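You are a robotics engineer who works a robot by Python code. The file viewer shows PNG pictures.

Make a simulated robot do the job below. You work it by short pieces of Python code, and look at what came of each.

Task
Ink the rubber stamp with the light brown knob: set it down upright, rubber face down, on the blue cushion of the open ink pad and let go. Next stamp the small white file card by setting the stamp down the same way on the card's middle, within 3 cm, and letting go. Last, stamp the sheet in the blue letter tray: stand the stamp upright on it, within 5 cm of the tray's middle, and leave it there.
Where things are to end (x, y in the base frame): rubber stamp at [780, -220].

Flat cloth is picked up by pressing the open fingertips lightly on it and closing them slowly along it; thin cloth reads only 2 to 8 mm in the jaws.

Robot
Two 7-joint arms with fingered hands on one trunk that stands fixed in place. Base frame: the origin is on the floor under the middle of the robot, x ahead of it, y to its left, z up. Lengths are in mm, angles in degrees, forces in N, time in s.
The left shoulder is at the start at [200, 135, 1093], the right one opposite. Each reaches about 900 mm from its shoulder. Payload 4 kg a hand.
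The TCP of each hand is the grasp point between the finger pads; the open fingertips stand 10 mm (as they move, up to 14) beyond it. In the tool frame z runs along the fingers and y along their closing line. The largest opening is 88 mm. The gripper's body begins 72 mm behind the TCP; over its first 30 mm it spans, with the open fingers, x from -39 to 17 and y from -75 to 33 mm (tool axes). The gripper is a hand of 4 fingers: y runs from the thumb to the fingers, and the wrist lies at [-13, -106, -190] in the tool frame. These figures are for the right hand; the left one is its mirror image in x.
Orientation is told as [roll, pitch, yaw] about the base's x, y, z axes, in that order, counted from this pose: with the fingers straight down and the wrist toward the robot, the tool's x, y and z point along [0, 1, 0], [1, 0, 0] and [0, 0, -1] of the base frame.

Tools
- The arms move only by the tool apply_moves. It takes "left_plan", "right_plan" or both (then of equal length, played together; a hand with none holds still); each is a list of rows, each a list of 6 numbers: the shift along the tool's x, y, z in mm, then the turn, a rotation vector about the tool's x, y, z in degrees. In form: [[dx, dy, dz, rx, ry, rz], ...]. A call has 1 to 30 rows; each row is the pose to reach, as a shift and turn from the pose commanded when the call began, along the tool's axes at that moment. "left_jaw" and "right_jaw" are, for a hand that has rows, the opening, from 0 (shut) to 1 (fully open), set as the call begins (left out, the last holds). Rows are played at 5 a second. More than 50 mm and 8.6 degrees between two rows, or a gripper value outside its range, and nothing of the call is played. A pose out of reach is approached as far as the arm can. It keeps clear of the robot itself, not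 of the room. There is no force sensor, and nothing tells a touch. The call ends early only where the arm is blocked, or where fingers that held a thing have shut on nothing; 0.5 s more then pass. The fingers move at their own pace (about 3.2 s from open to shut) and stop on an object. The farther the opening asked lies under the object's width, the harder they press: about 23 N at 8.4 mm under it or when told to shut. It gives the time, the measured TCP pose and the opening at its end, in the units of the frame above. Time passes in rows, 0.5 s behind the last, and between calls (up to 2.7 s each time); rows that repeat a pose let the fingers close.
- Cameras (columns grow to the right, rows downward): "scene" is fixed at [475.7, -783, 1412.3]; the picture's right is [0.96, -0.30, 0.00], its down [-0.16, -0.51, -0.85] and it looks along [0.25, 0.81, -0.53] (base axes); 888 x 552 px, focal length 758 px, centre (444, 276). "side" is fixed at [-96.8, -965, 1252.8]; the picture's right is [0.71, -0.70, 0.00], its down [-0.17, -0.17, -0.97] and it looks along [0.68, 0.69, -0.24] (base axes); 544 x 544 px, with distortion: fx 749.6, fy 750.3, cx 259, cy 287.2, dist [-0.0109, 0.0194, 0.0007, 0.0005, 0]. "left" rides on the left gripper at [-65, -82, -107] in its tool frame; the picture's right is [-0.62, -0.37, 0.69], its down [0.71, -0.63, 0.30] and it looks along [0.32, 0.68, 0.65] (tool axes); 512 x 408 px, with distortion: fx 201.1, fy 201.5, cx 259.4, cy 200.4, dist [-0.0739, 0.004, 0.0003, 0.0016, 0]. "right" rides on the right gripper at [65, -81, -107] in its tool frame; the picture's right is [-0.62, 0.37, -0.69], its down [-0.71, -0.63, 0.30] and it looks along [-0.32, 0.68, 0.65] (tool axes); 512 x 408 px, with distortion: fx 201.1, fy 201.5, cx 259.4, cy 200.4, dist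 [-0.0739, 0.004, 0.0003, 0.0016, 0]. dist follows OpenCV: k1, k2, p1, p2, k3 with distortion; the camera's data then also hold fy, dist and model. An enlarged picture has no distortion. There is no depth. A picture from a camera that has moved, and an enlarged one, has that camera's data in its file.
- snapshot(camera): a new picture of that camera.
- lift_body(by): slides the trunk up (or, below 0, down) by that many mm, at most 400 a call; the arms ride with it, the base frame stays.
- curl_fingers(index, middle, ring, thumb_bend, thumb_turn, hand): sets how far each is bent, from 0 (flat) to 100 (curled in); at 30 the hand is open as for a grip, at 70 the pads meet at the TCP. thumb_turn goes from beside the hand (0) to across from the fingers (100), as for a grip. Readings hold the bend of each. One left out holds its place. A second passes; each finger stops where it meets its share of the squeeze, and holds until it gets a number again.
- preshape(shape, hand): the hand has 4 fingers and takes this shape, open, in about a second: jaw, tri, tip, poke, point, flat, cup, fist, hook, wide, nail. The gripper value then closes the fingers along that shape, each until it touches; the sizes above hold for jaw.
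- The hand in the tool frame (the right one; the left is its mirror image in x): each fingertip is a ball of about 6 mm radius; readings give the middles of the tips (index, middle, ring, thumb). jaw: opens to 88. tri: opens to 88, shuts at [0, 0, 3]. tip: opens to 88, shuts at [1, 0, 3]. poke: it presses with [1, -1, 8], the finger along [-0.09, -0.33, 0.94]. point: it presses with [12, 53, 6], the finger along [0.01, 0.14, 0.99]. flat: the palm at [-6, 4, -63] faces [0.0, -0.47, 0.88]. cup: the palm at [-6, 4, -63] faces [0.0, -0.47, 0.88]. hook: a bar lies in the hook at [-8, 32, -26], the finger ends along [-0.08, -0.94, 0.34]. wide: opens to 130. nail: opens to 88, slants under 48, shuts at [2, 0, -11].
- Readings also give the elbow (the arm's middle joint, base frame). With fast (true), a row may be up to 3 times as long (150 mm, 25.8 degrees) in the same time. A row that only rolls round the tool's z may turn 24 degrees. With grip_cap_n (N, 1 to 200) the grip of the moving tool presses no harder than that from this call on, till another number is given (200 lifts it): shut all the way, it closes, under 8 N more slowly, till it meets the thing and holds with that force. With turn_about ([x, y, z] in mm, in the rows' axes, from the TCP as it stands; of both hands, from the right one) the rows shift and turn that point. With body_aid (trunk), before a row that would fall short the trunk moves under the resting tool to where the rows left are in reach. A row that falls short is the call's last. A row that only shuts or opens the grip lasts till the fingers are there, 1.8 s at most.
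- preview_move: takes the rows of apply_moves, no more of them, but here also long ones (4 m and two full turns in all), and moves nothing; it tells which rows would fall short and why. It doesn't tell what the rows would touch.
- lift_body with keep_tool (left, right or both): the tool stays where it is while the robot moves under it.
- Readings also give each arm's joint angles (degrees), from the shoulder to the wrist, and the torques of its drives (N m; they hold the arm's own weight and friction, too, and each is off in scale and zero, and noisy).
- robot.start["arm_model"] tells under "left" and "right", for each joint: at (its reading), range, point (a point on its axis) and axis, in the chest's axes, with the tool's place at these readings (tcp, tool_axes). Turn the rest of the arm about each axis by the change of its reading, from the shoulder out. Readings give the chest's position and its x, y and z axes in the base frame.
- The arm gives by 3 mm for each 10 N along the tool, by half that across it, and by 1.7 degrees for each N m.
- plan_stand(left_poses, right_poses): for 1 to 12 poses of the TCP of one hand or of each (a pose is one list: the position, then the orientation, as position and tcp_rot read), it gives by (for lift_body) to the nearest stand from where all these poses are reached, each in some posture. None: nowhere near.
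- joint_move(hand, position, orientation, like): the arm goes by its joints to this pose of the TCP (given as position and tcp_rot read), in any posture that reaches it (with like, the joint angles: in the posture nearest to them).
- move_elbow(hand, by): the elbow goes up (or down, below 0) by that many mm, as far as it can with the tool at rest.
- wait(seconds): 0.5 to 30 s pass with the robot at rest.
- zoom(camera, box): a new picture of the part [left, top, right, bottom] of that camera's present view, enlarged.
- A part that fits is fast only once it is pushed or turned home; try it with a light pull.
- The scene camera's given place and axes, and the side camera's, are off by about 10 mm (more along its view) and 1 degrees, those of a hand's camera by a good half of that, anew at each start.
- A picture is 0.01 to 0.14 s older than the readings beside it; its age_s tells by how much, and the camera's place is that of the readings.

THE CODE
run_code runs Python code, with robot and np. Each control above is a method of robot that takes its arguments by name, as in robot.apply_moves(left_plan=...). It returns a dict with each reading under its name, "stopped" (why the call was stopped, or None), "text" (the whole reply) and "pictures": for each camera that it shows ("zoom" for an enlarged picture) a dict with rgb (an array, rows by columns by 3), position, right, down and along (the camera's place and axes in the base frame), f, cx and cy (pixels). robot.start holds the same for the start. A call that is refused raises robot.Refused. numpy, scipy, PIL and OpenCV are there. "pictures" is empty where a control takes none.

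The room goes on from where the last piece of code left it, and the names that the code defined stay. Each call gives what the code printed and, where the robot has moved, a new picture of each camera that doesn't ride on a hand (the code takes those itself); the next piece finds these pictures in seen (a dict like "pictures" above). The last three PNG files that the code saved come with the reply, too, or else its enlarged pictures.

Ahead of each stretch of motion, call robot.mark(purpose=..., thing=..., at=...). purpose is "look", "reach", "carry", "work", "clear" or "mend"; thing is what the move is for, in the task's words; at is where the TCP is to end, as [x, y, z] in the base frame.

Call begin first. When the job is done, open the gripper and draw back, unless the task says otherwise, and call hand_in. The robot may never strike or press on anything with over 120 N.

Request:
begin()

```text
The code runs in /workdir/runs/start0.
clock: 0.0
left_position: [603.3, 207.4, 1086.8]
left_tcp_rot: [0.0, 0.1, 0.0]
left_finger_gap: 87.5
left_shape: jaw
left_bend: [30.0, 30.0, 30.0, 30.0, 97.0]
left_fingertips: [[-5.0, 49.7, 2.1], [8.5, 49.4, 3.2], [23.1, 49.5, -0.1], [0.1, -50.4, 1.4]]
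left_joint angles: [7.0, 0.4, -9.0, 129.5, 34.5, 17.1, -46.1]
left_joint torques: [-0.36, -6.42, -0.32, -5.97, 0.21, -0.35, -0.03]
left_elbow: [237.3, 145.6, 1454.3]
right_position: [564.3, -241.1, 1086.3]
right_tcp_rot: [0.0, 0.1, 0.0]
right_finger_gap: 87.4
right_shape: jaw
right_bend: [30.0, 30.0, 30.0, 30.0, 97.0]
right_fingertips: [[4.4, 49.0, 1.9], [-8.3, 49.5, 2.6], [-24.2, 50.4, 0.0], [0.6, -49.9, 0.9]]
right_joint angles: [8.7, -3.6, -15.6, 133.7, 42.0, 20.4, -60.5]
right_joint torques: [-0.09, -5.61, 0.15, -4.91, 0.17, -0.25, 0.01]
right_elbow: [212.2, -146.5, 1452.7]
trunk travel left (down, up): [-548.0, 222.0]
chest position: [201.9, 0.4, 1092.4]
chest axes: [[1.0, -0.0002, -0.0012], [0.0002, 1.0, 0.0], [0.0012, 0.0, 1.0]]
at 0 s; pictures: scene, side
```

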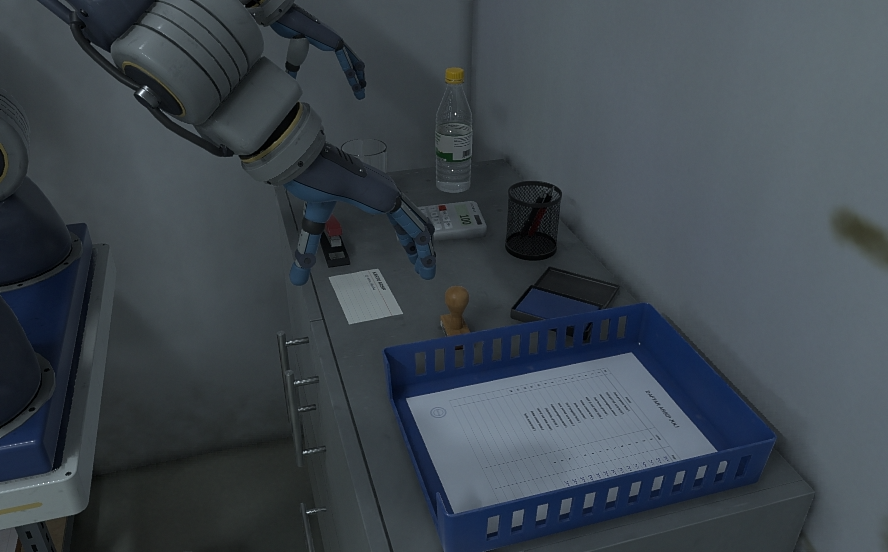

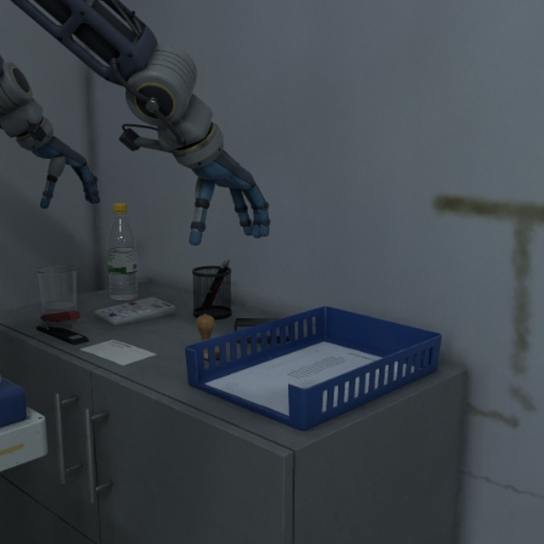

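```python
from PIL import Image
import cv2
print(robot.start.keys())
for k,p in robot.start['pictures'].items():
    print(k,{a:b for a,b in p.items() if a!='rgb'})
print(robot.start['arm_model'])
def save(p,name,scale=1,gain=1.0):
    im=p['rgb'] if isinstance(p,dict) else p
    im=np.clip(np.asarray(im).astype(float)*gain,0,255).astype(np.uint8)
    I=Image.fromarray(im)
    if scale!=1: I=I.resize((int(I.width*scale),int(I.height*scale)),Image.LANCZOS)
    I.save(name)
z1=robot.zoom(camera='scene',box=[400,250,640,370])['pictures']['zoom']
print({a:b for a,b in z1.items() if a!='rgb'}, z1['rgb'].shape)
save(z1,'a.png',gain=1.6)
z2=robot.zoom(camera='side',box=[170,290,290,400])['pictures']['zoom']
print({a:b for a,b in z2.items() if a!='rgb'}, z2['rgb'].shape)
save(z2,'b.png',gain=1.6)
r0=robot.snapshot(camera='right')['pictures']['right']
print({a:b for a,b in r0.items() if a!='rgb'})
save(r0,'c.png',2,1.4)
```

```text
dict_keys(['stopped', 'text', 'clock', 'left_position', 'left_tcp_rot', 'left_finger_gap', 'left_shape', 'left_bend', 'left_fingertips', 'left_joint angles', 'left_joint torques', 'left_elbow', 'right_position', 'right_tcp_rot', 'right_finger_gap', 'right_shape', 'right_bend', 'right_fingertips', 'right_joint angles', 'right_joint torques', 'right_elbow', 'trunk travel left (down, up)', 'chest position', 'chest axes', 'pictures', 'arm_model'])
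scene {'position': array([ 475.7, -783. , 1412.3]), 'right': array([ 0.9555, -0.2951,  0.    ]), 'down': array([-0.1561, -0.5053, -0.8487]), 'along': array([ 0.2504,  0.8109, -0.5288]), 'f': 758.3, 'cx': 444.0, 'cy': 276.0, 'age_s': 0.048}
right {'position': array([ 483.9, -176.6, 1193.8]), 'right': array([ 0.3688, -0.6199,  0.6926]), 'down': array([-0.629 , -0.715 , -0.3049]), 'along': array([ 0.6843, -0.3233, -0.6536]), 'f': 201.1, 'cx': 259.4, 'cy': 200.4, 'fy': 201.5, 'dist': array([-0.0739,  0.004 ,  0.0003,  0.0016,  0.    ]), 'model': 'radial', 'age_s': 0.017}
left {'position': array([ 521.3,  142.3, 1193. ]), 'right': array([-0.3689, -0.6192, -0.6932]), 'down': array([-0.6307,  0.7146, -0.3028]), 'along': array([ 0.6828,  0.3255, -0.6541]), 'f': 201.1, 'cx': 259.4, 'cy': 200.4, 'fy': 201.5, 'dist': array([-0.0739,  0.004 ,  0.0003,  0.0016,  0.    ]), 'model': 'radial', 'age_s': 0.042}
side {'position': array([ -96.8, -965. , 1252.8]), 'right': array([ 0.7125, -0.7017,  0.    ]), 'down': array([-0.1664, -0.1689, -0.9715]), 'along': array([ 0.6817,  0.6922, -0.2371]), 'f': 749.6, 'cx': 259.0, 'cy': 287.2, 'fy': 750.3, 'dist': array([-0.0109,  0.0194,  0.0007,  0.0005,  0.    ]), 'model': 'radial', 'age_s': 0.041}
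{'left': {'at': [6.96, 0.39, -8.99, 129.46, 34.49, 17.07, -46.12], 'range': [[-124.0, 124.0], [-84.0, 118.0], [-147.0, 147.0], [2.0, 147.0], [-164.0, 164.0], [-115.0, 115.0], [-172.0, 172.0]], 'point': [[-1.1, 135.0, -149.5], [-1.3, 135.0, 0.5], [-0.6, 135.1, 108.6], [36.4, 145.5, 360.7], [134.7, 173.6, 323.7], [295.2, 219.6, 184.6], [337.4, 219.6, 128.8]], 'axis': [[-0.0012, 0.0, 1.0], [-0.1212, 0.9926, -0.0002], [-0.0056, -0.0008, -1.0], [-0.2748, 0.9615, 0.0007], [-0.7387, -0.2116, 0.6399], [-0.575, 0.6932, -0.4346], [-0.603, 0.0, 0.7978]], 'slides': [False, False, False, False, False, False, False], 'tcp': [401.4, 207.0, -5.0], 'tool_axes': [[0.0001, 1.0, 0.0001], [1.0, -0.0001, 0.0014], [0.0014, 0.0001, -1.0]]}, 'right': {'at': [8.66, -3.6, -15.59, 133.68, 42.03, 20.39, -60.52], 'range': [[-124.0, 124.0], [-84.0, 118.0], [-147.0, 147.0], [2.0, 147.0], [-164.0, 164.0], [-115.0, 115.0], [-172.0, 172.0]], 'point': [[-1.1, -135.0, -149.5], [-1.3, -135.0, 0.5], [-8.1, -134.0, 108.4], [9.6, -146.8, 362.5], [102.9, -188.0, 324.8], [255.4, -254.0, 184.7], [297.6, -254.0, 128.8]], 'axis': [[0.0012, 0.0, -1.0], [0.1506, 0.9886, 0.0002], [-0.0633, 0.0095, 0.998], [0.4103, 0.9118, 0.0173], [0.7017, -0.3034, -0.6447], [0.6948, 0.492, 0.5246], [0.6027, -0.0001, -0.798]], 'slides': [False, False, False, False, False, False, False], 'tcp': [361.5, -241.4, -5.0], 'tool_axes': [[0.0002, 1.0, 0.0], [1.0, -0.0002, 0.0011], [0.0011, 0.0, -1.0]]}}
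{'position': array([ 475.7, -783. , 1412.3]), 'right': array([ 0.9555, -0.2951,  0.    ]), 'down': array([-0.1561, -0.5053, -0.8487]), 'along': array([ 0.2504,  0.8109, -0.5288]), 'f': 2805.7, 'cx': 162.8, 'cy': 150.2, 'age_s': 0.048} (552, 888, 3)
{'position': array([ -96.8, -965. , 1252.8]), 'right': array([ 0.7125, -0.7017,  0.    ]), 'down': array([-0.1664, -0.1689, -0.9715]), 'along': array([ 0.6817,  0.6922, -0.2371]), 'f': 3397.7, 'cx': 403.6, 'cy': 10.1, 'age_s': 0.041} (544, 544, 3)
{'position': array([ 483.9, -176.6, 1193.8]), 'right': array([ 0.3688, -0.6199,  0.6926]), 'down': array([-0.629 , -0.715 , -0.3049]), 'along': array([ 0.6843, -0.3233, -0.6536]), 'f': 201.1, 'cx': 259.4, 'cy': 200.4, 'fy': 201.5, 'dist': array([-0.0739,  0.004 ,  0.0003,  0.0016,  0.    ]), 'model': 'radial', 'age_s': 0.017}
at 0 s; pictures: a.png, b.png, c.png
```

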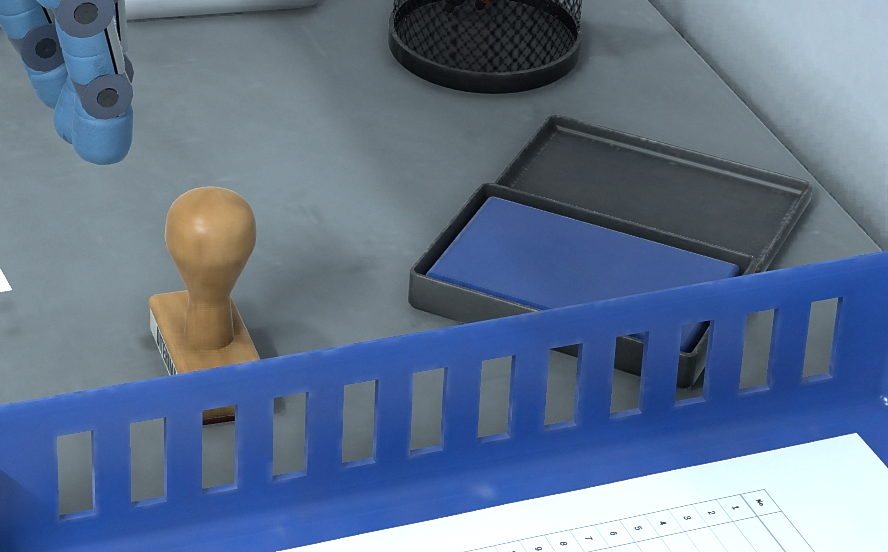

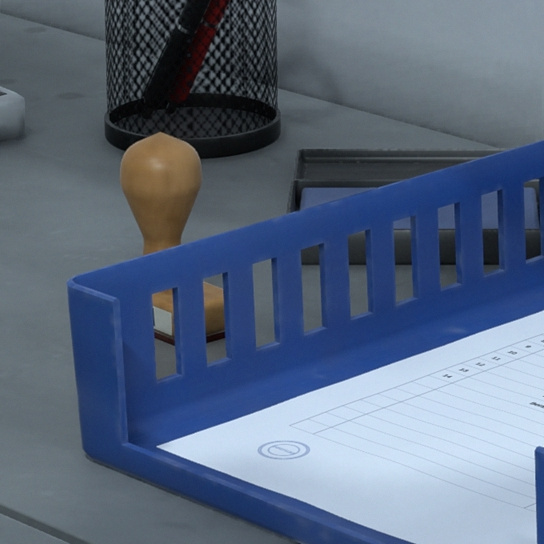

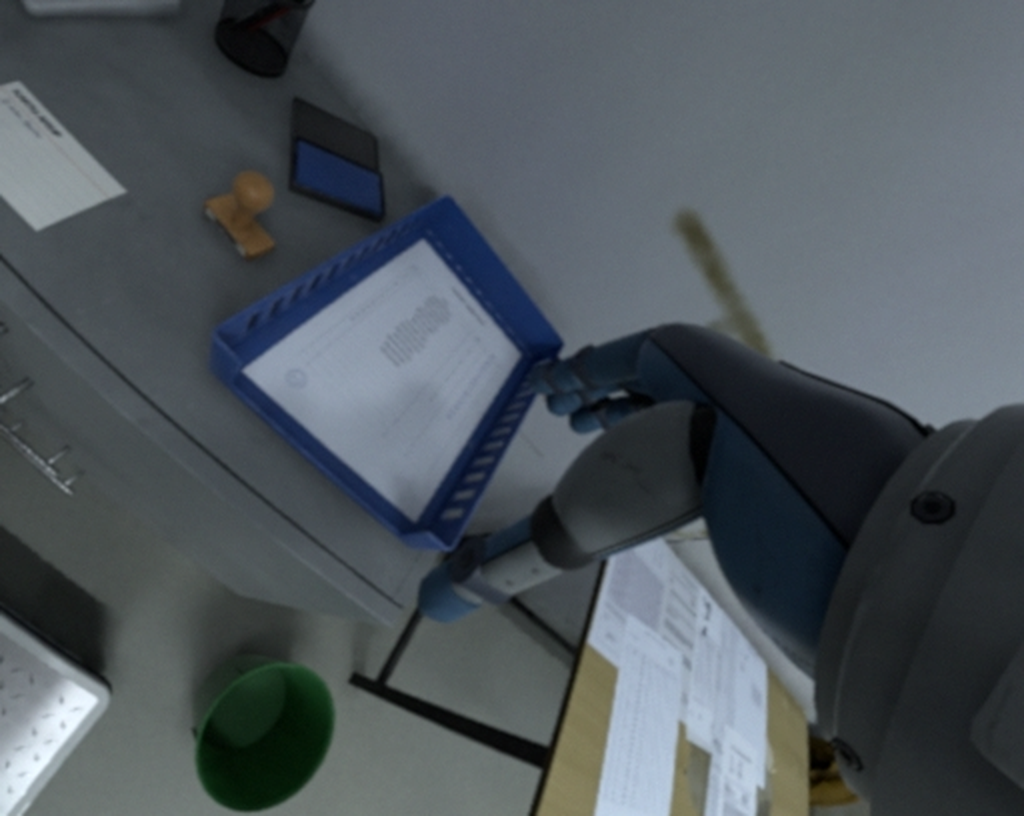

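```python
l0=robot.snapshot(camera='left')['pictures']['left']
save(l0,'a.png',2,1.4)
zr=robot.zoom(camera='right',box=[85,40,205,136])['pictures']['zoom']
print({a:b for a,b in zr.items() if a!='rgb'}, zr['rgb'].shape)
save(zr,'b.png',2,1.8)
save(robot.start['pictures']['scene'],'c.png',2,1.5)
```

```text
{'position': array([ 483.9, -176.6, 1193.8]), 'right': array([ 0.3688, -0.6199,  0.6926]), 'down': array([-0.629 , -0.715 , -0.3049]), 'along': array([ 0.6843, -0.3233, -0.6536]), 'f': 699.5, 'cx': 699.8, 'cy': 636.5, 'age_s': 0.017} (410, 512, 3)
at 0 s; pictures: a.png, b.png, c.png
```

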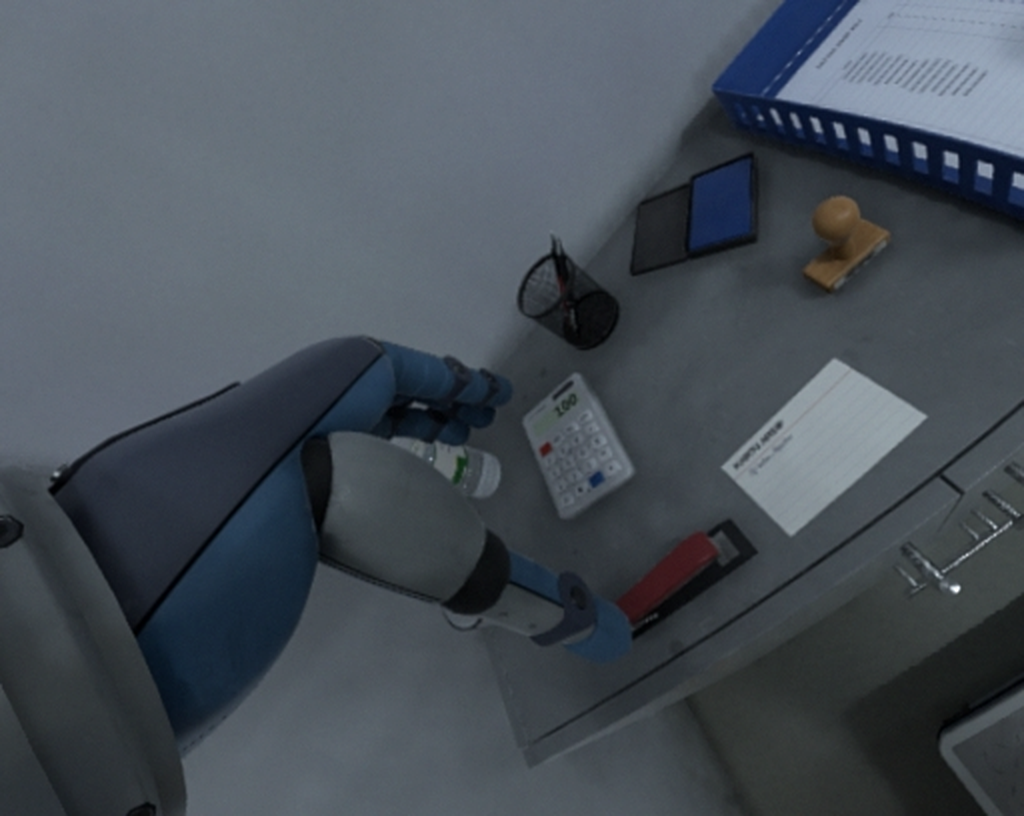

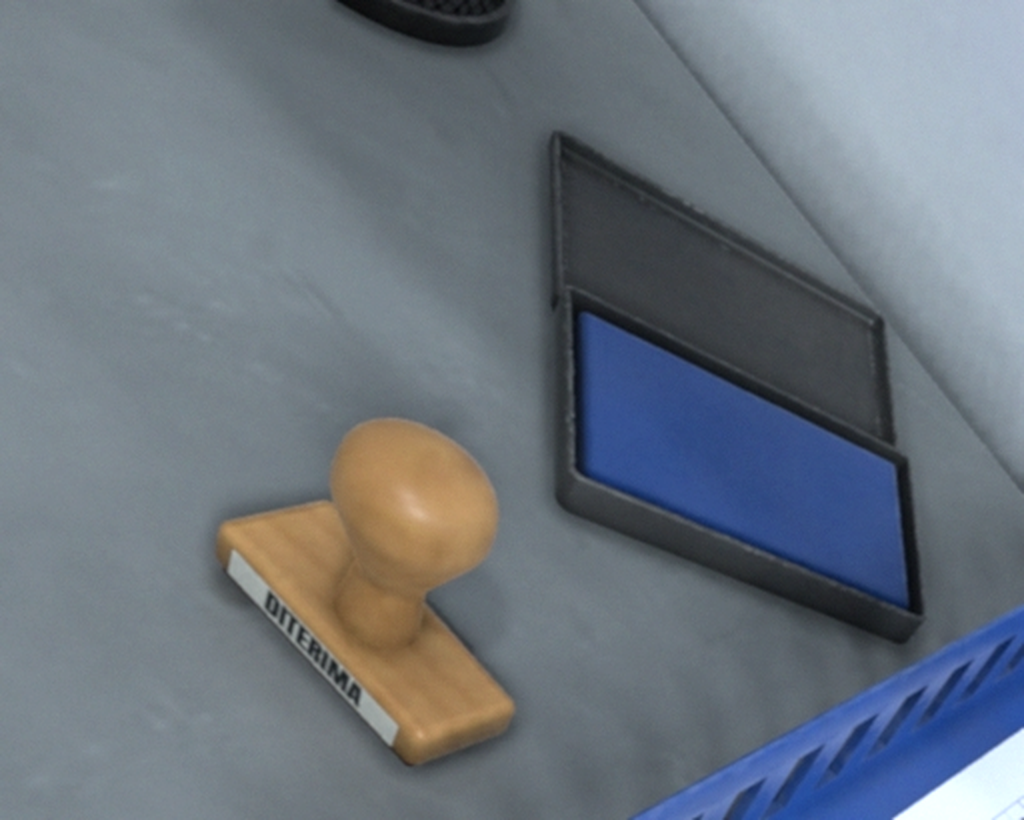

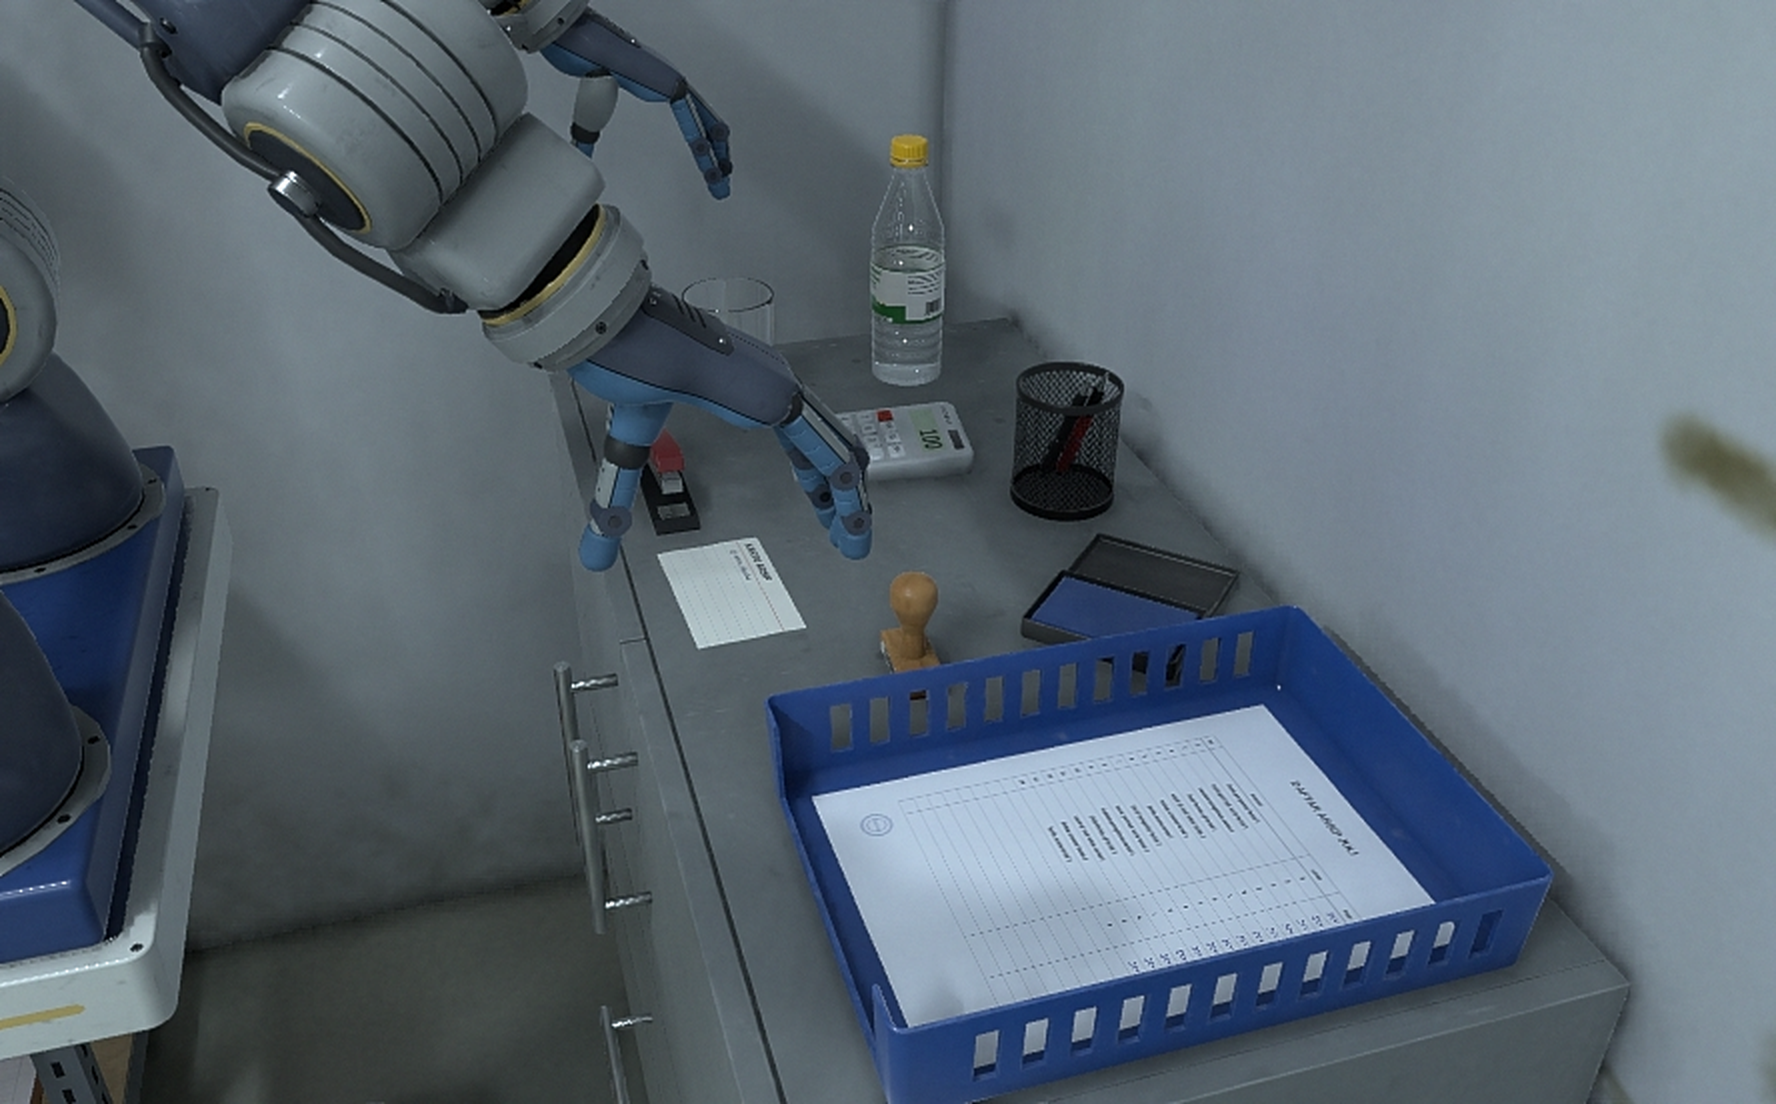

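```python
Z={}
def zoom(name,cam,box,fn=None,scale=1,gain=1.6):
    p=robot.zoom(camera=cam,box=box)['pictures']['zoom']; p['cam']=cam; p['scale']=scale
    Z[name]=p
    print(name,p['f'],p['cx'],p['cy'],p['rgb'].shape)
    if fn: save(p,fn,scale,gain)
    return p
for n,p,c,s in [('s1',z1,'scene',1),('d1',z2,'side',1),('r1',zr,'right',2)]:
    p['cam']=c;p['scale']=s;Z[n]=p
zoom('l1','left',[330,66,450,162],'a.png',2,1.8)
zoom('l2','left',[352,175,472,271],'b.png',2,1.5)
zoom('s2','scene',[300,245,460,345],'c.png',1,1.5);
```

```text
l1 723.0 -256.5 545.8 (410, 512, 3)
l2 727.7 -340.3 114.1 (410, 512, 3)
s2 4185.8 797.3 171.1 (552, 888, 3)
at 0 s; pictures: a.png, b.png, c.png
```

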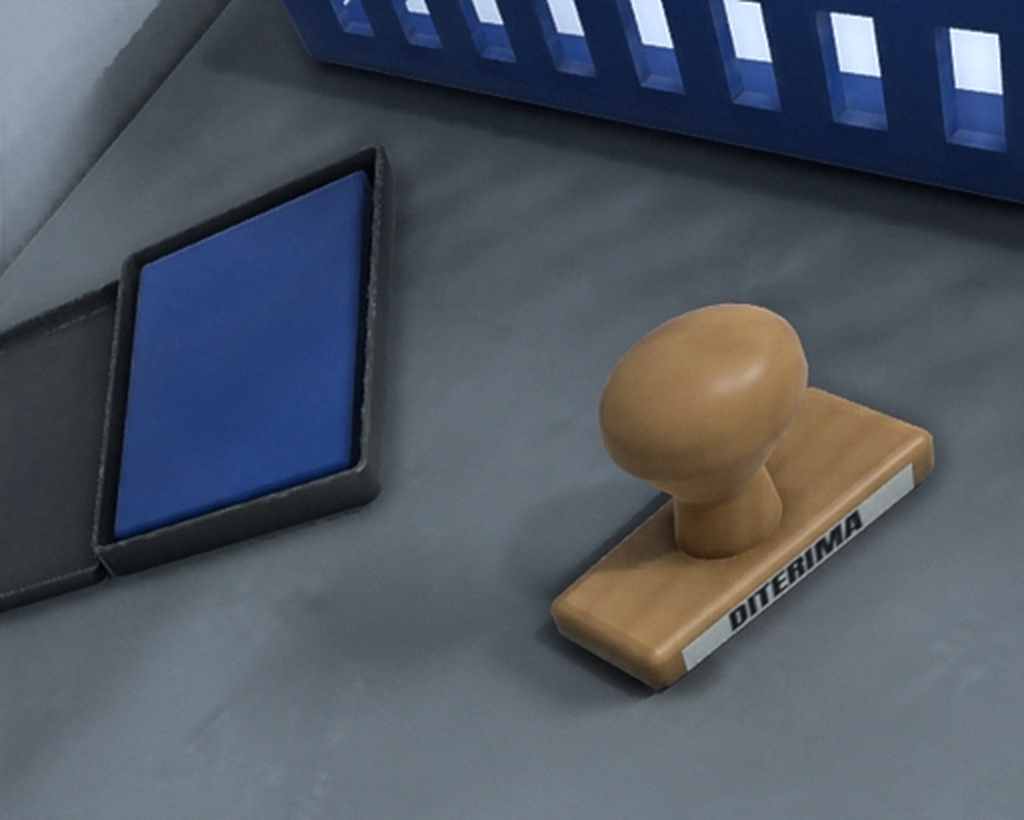

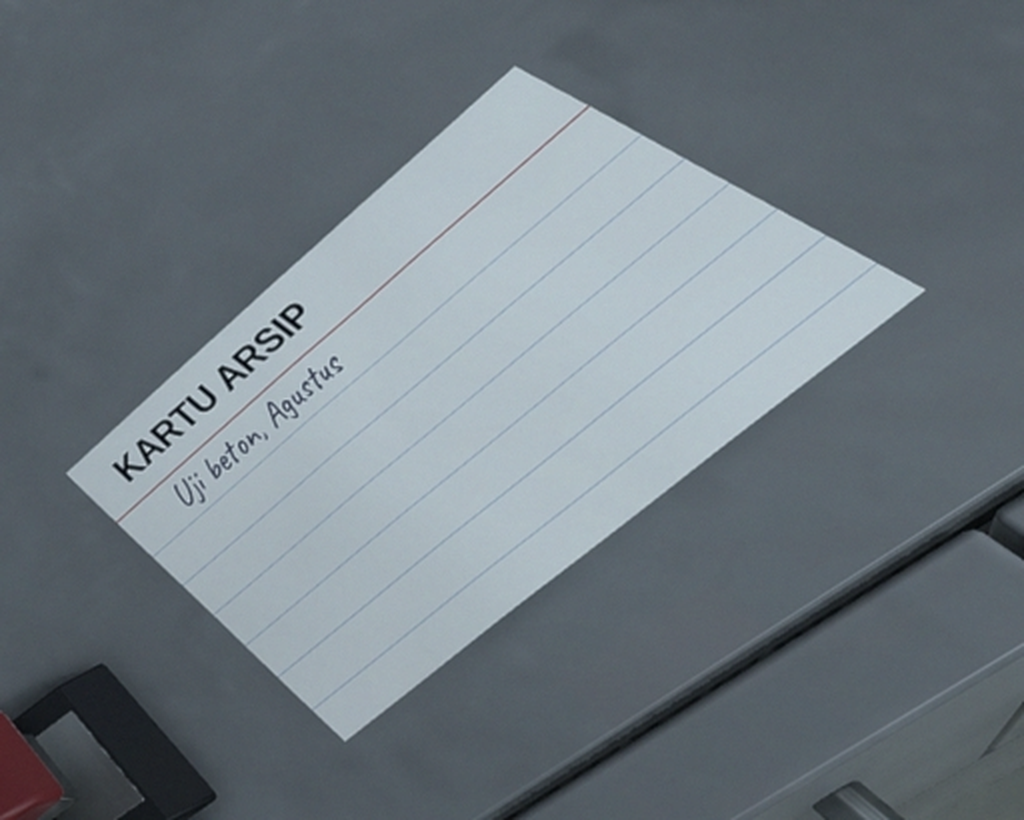

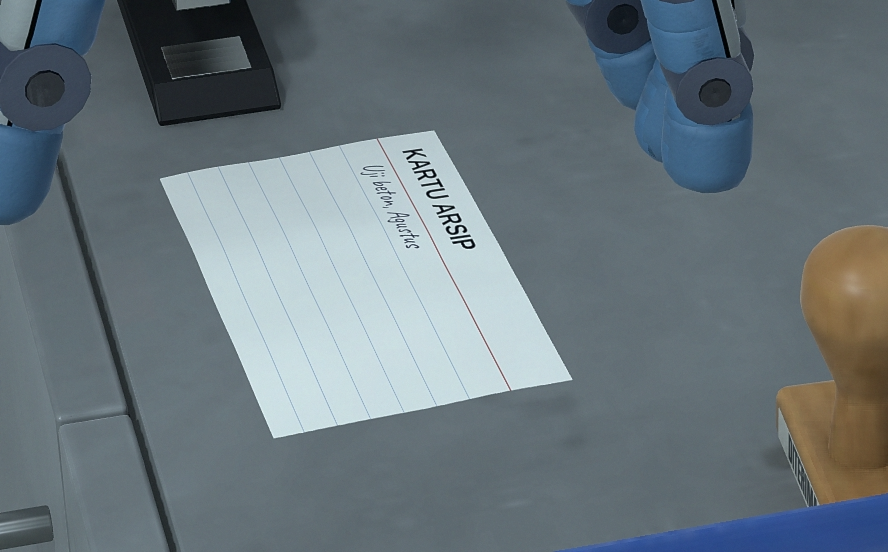

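```python
zoom('d2','side',[70,300,170,400],'a.png',2,1.6)
zoom('r2','right',[0,30,120,126],'b.png',2,1.5)
zoom('r3','right',[80,90,320,282],'c.png',2,1.5);
```

```text
d2 4073.1 1027.8 -69.2 (544, 544, 3)
r2 516.7 890.1 596.1 (410, 512, 3)
r3 391.0 388.8 237.2 (410, 512, 3)
at 0 s; pictures: a.png, b.png, c.png
```

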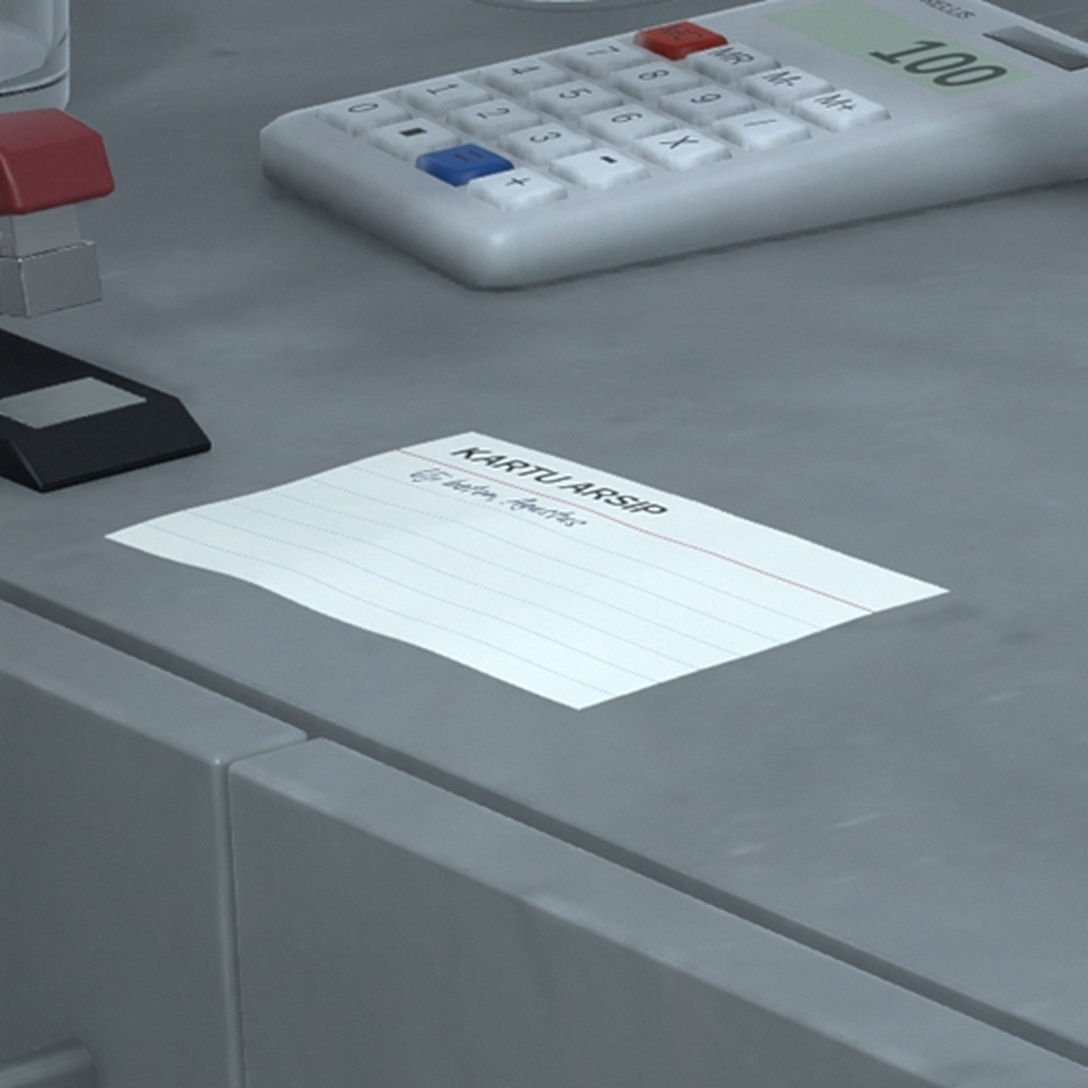

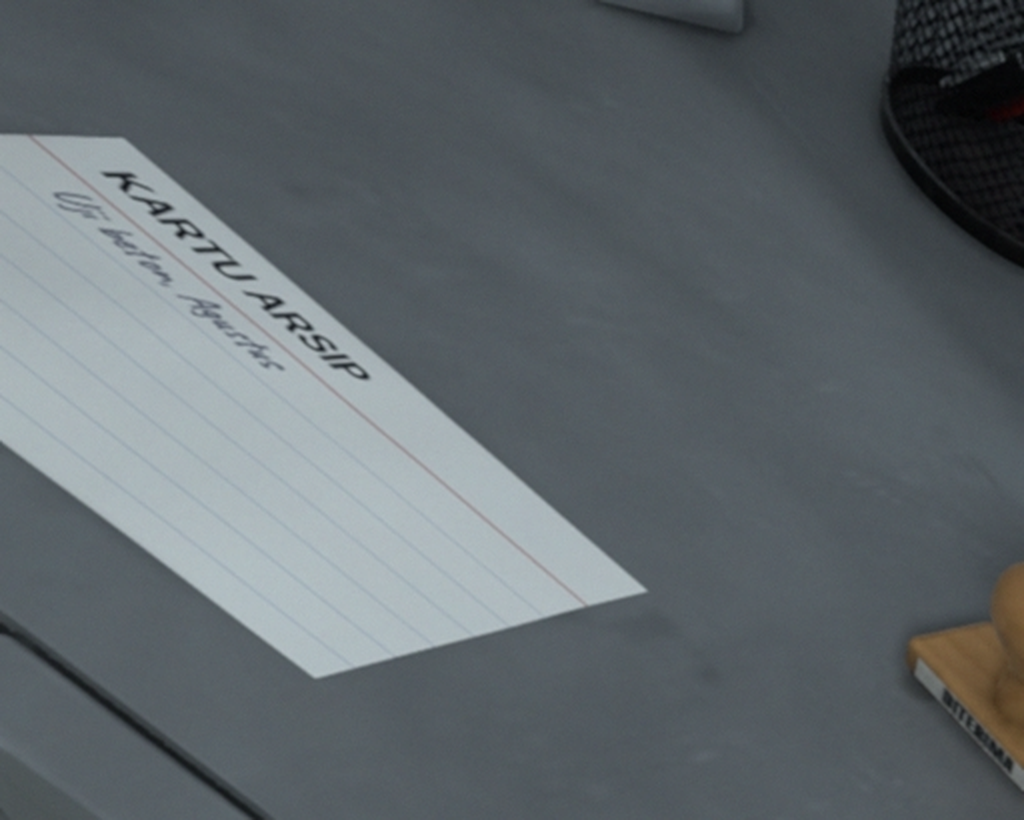

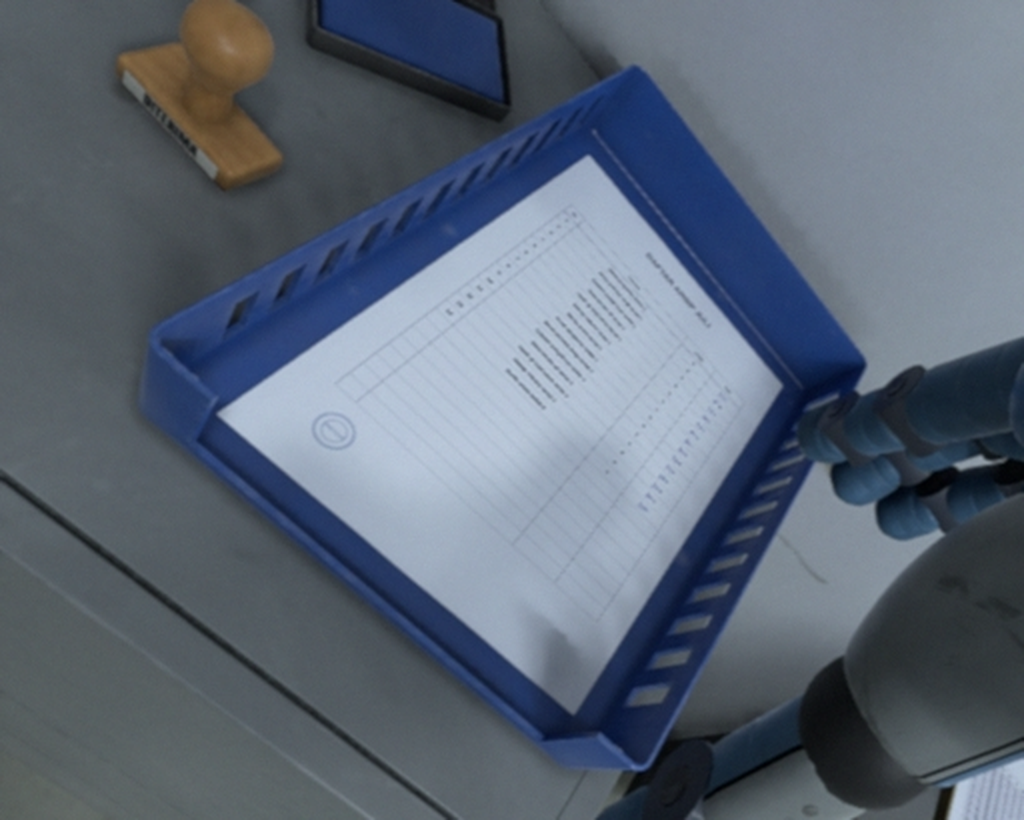

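```python
zoom('s3','scene',[370,290,790,552],'a.png',2,1.5)
zoom('d3','side',[176,236,450,510],'b.png',2,1.6)
zoom('l3','left',[340,0,512,137],'c.png',2,1.6);
```

```text
s3 1597.6 157.5 -29.5 (552, 888, 3)
d3 1487.4 164.8 101.7 (544, 544, 3)
l3 408.6 -166.3 540.5 (410, 512, 3)
at 0 s; pictures: a.png, b.png, c.png
```

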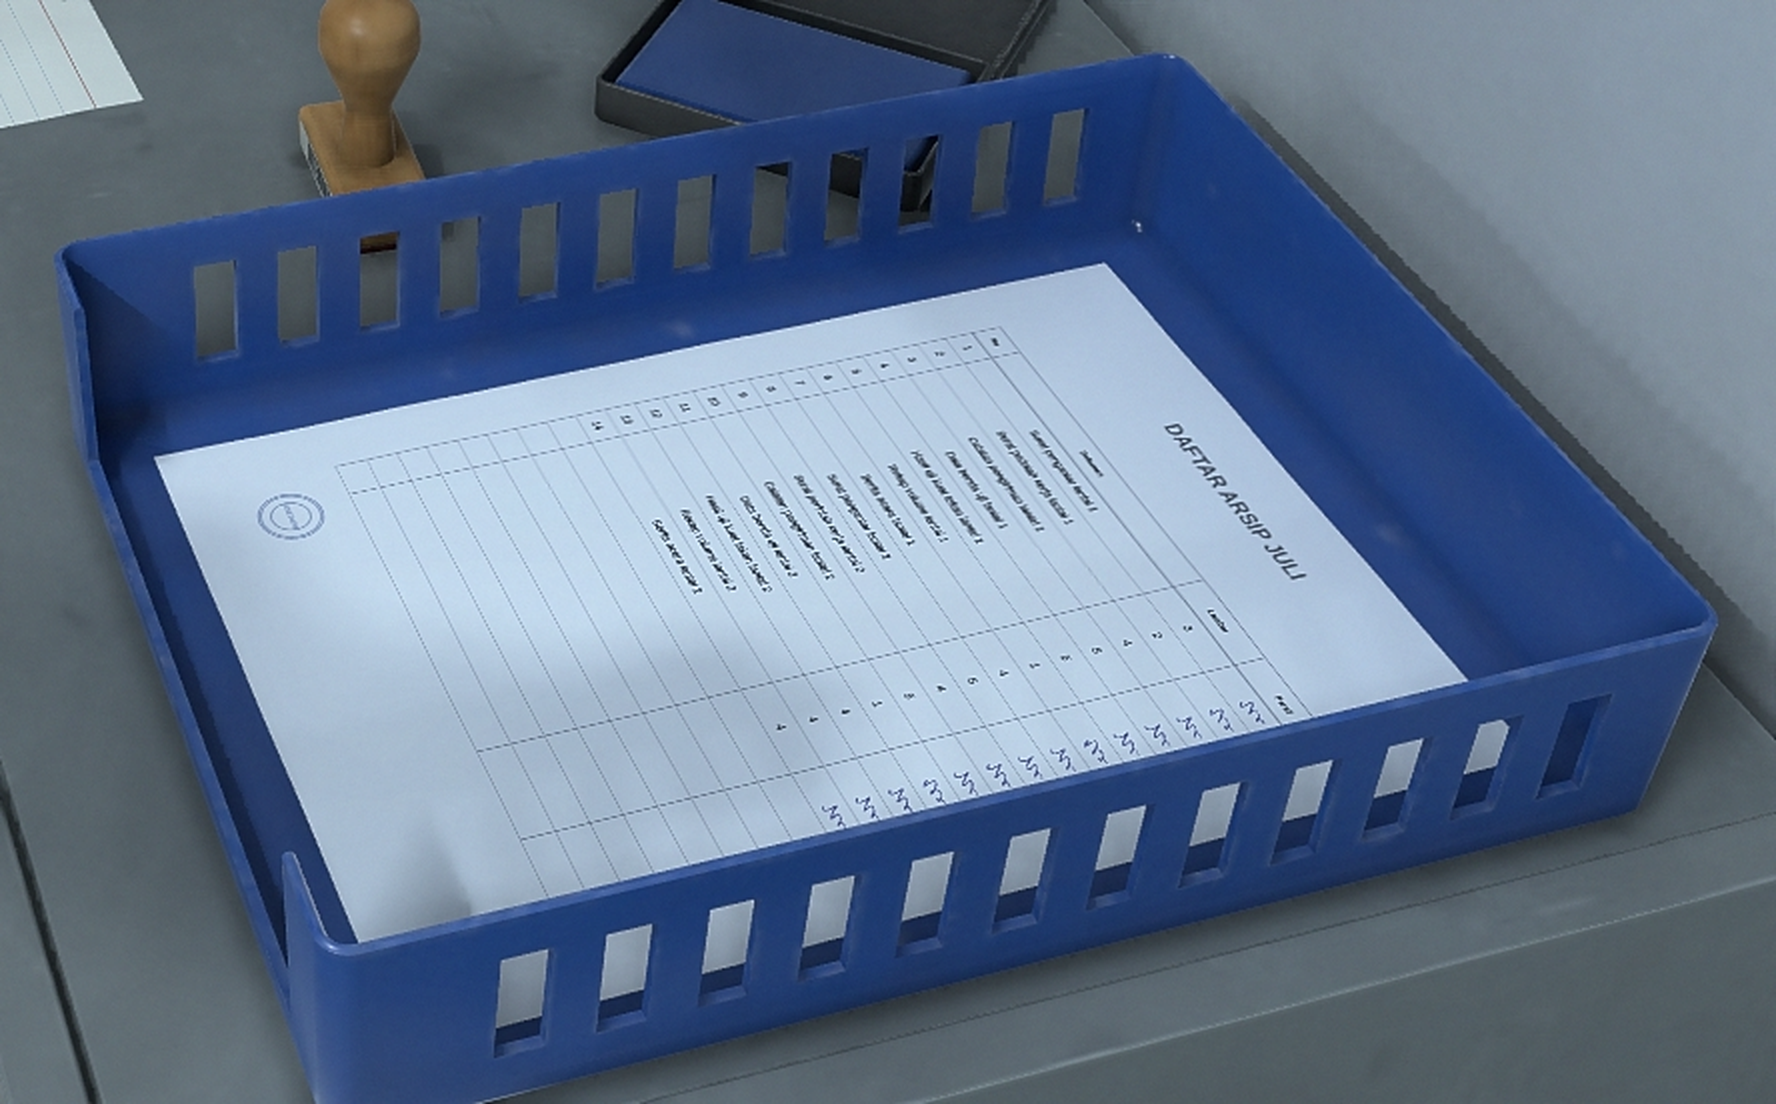

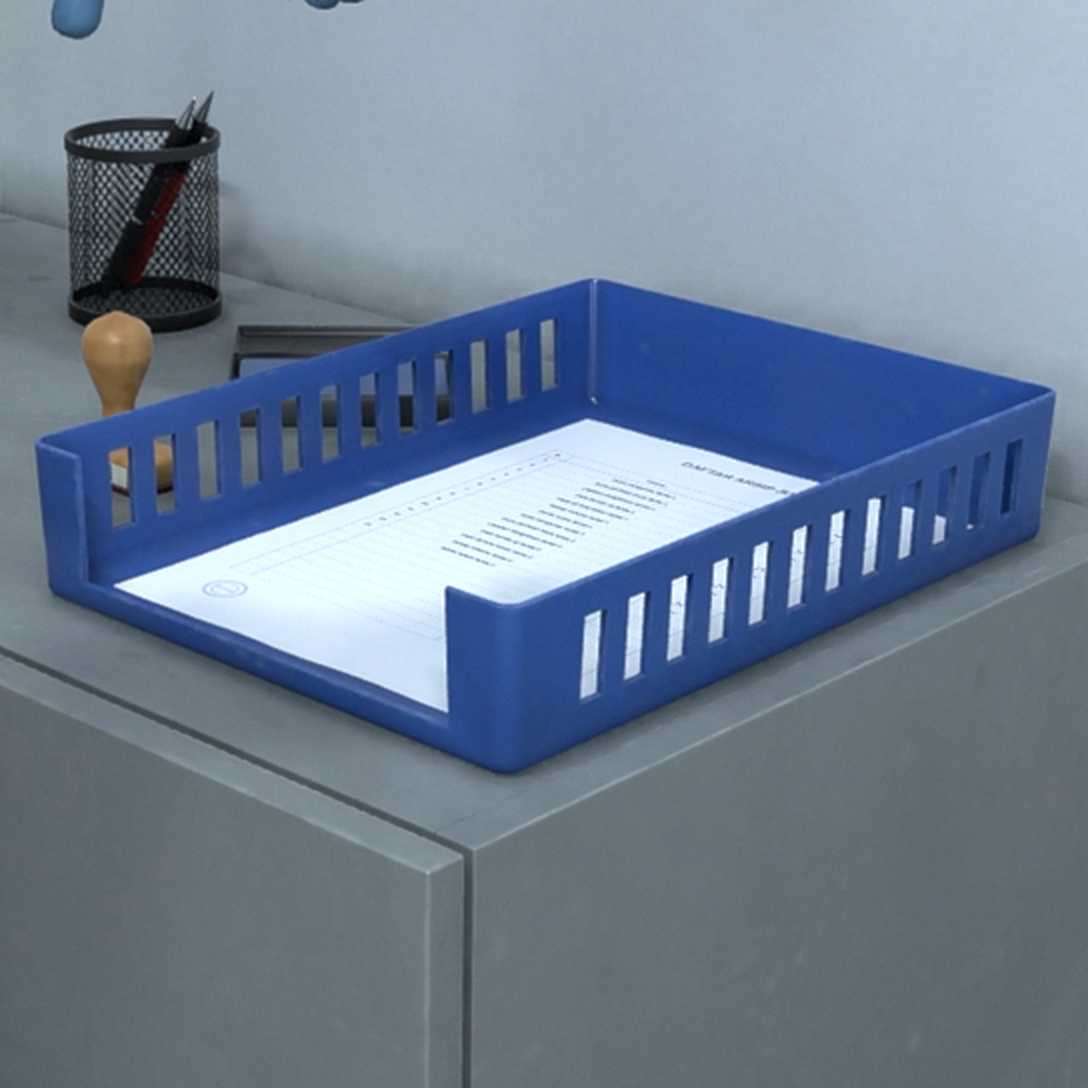

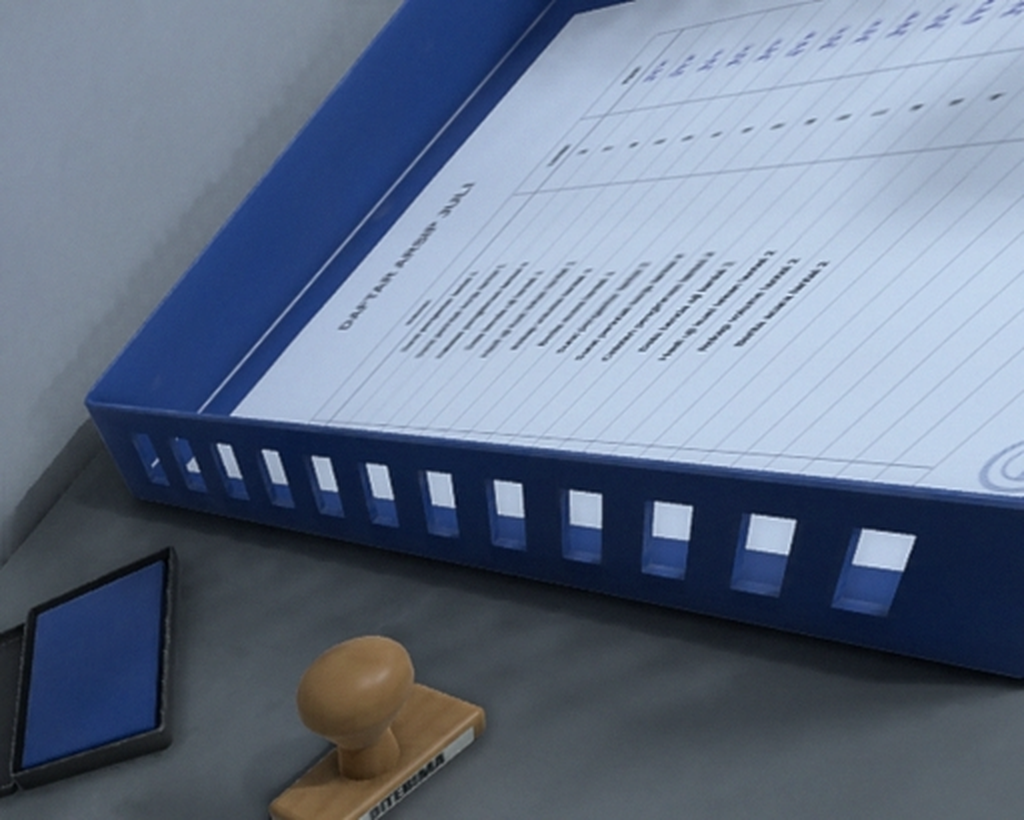

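```python
zoom('s4','scene',[270,180,460,298],'a.png',1,1.8)
zoom('d4','side',[175,160,285,270],'b.png',2,1.8)
zoom('d5','side',[20,130,120,230],'c.png',2,1.8);
```

```text
s4 3544.1 813.2 448.9 (552, 888, 3)
d4 3702.0 415.3 628.3 (544, 544, 3)
d5 4062.8 1298.1 853.7 (544, 544, 3)
at 0 s; pictures: a.png, b.png, c.png
```

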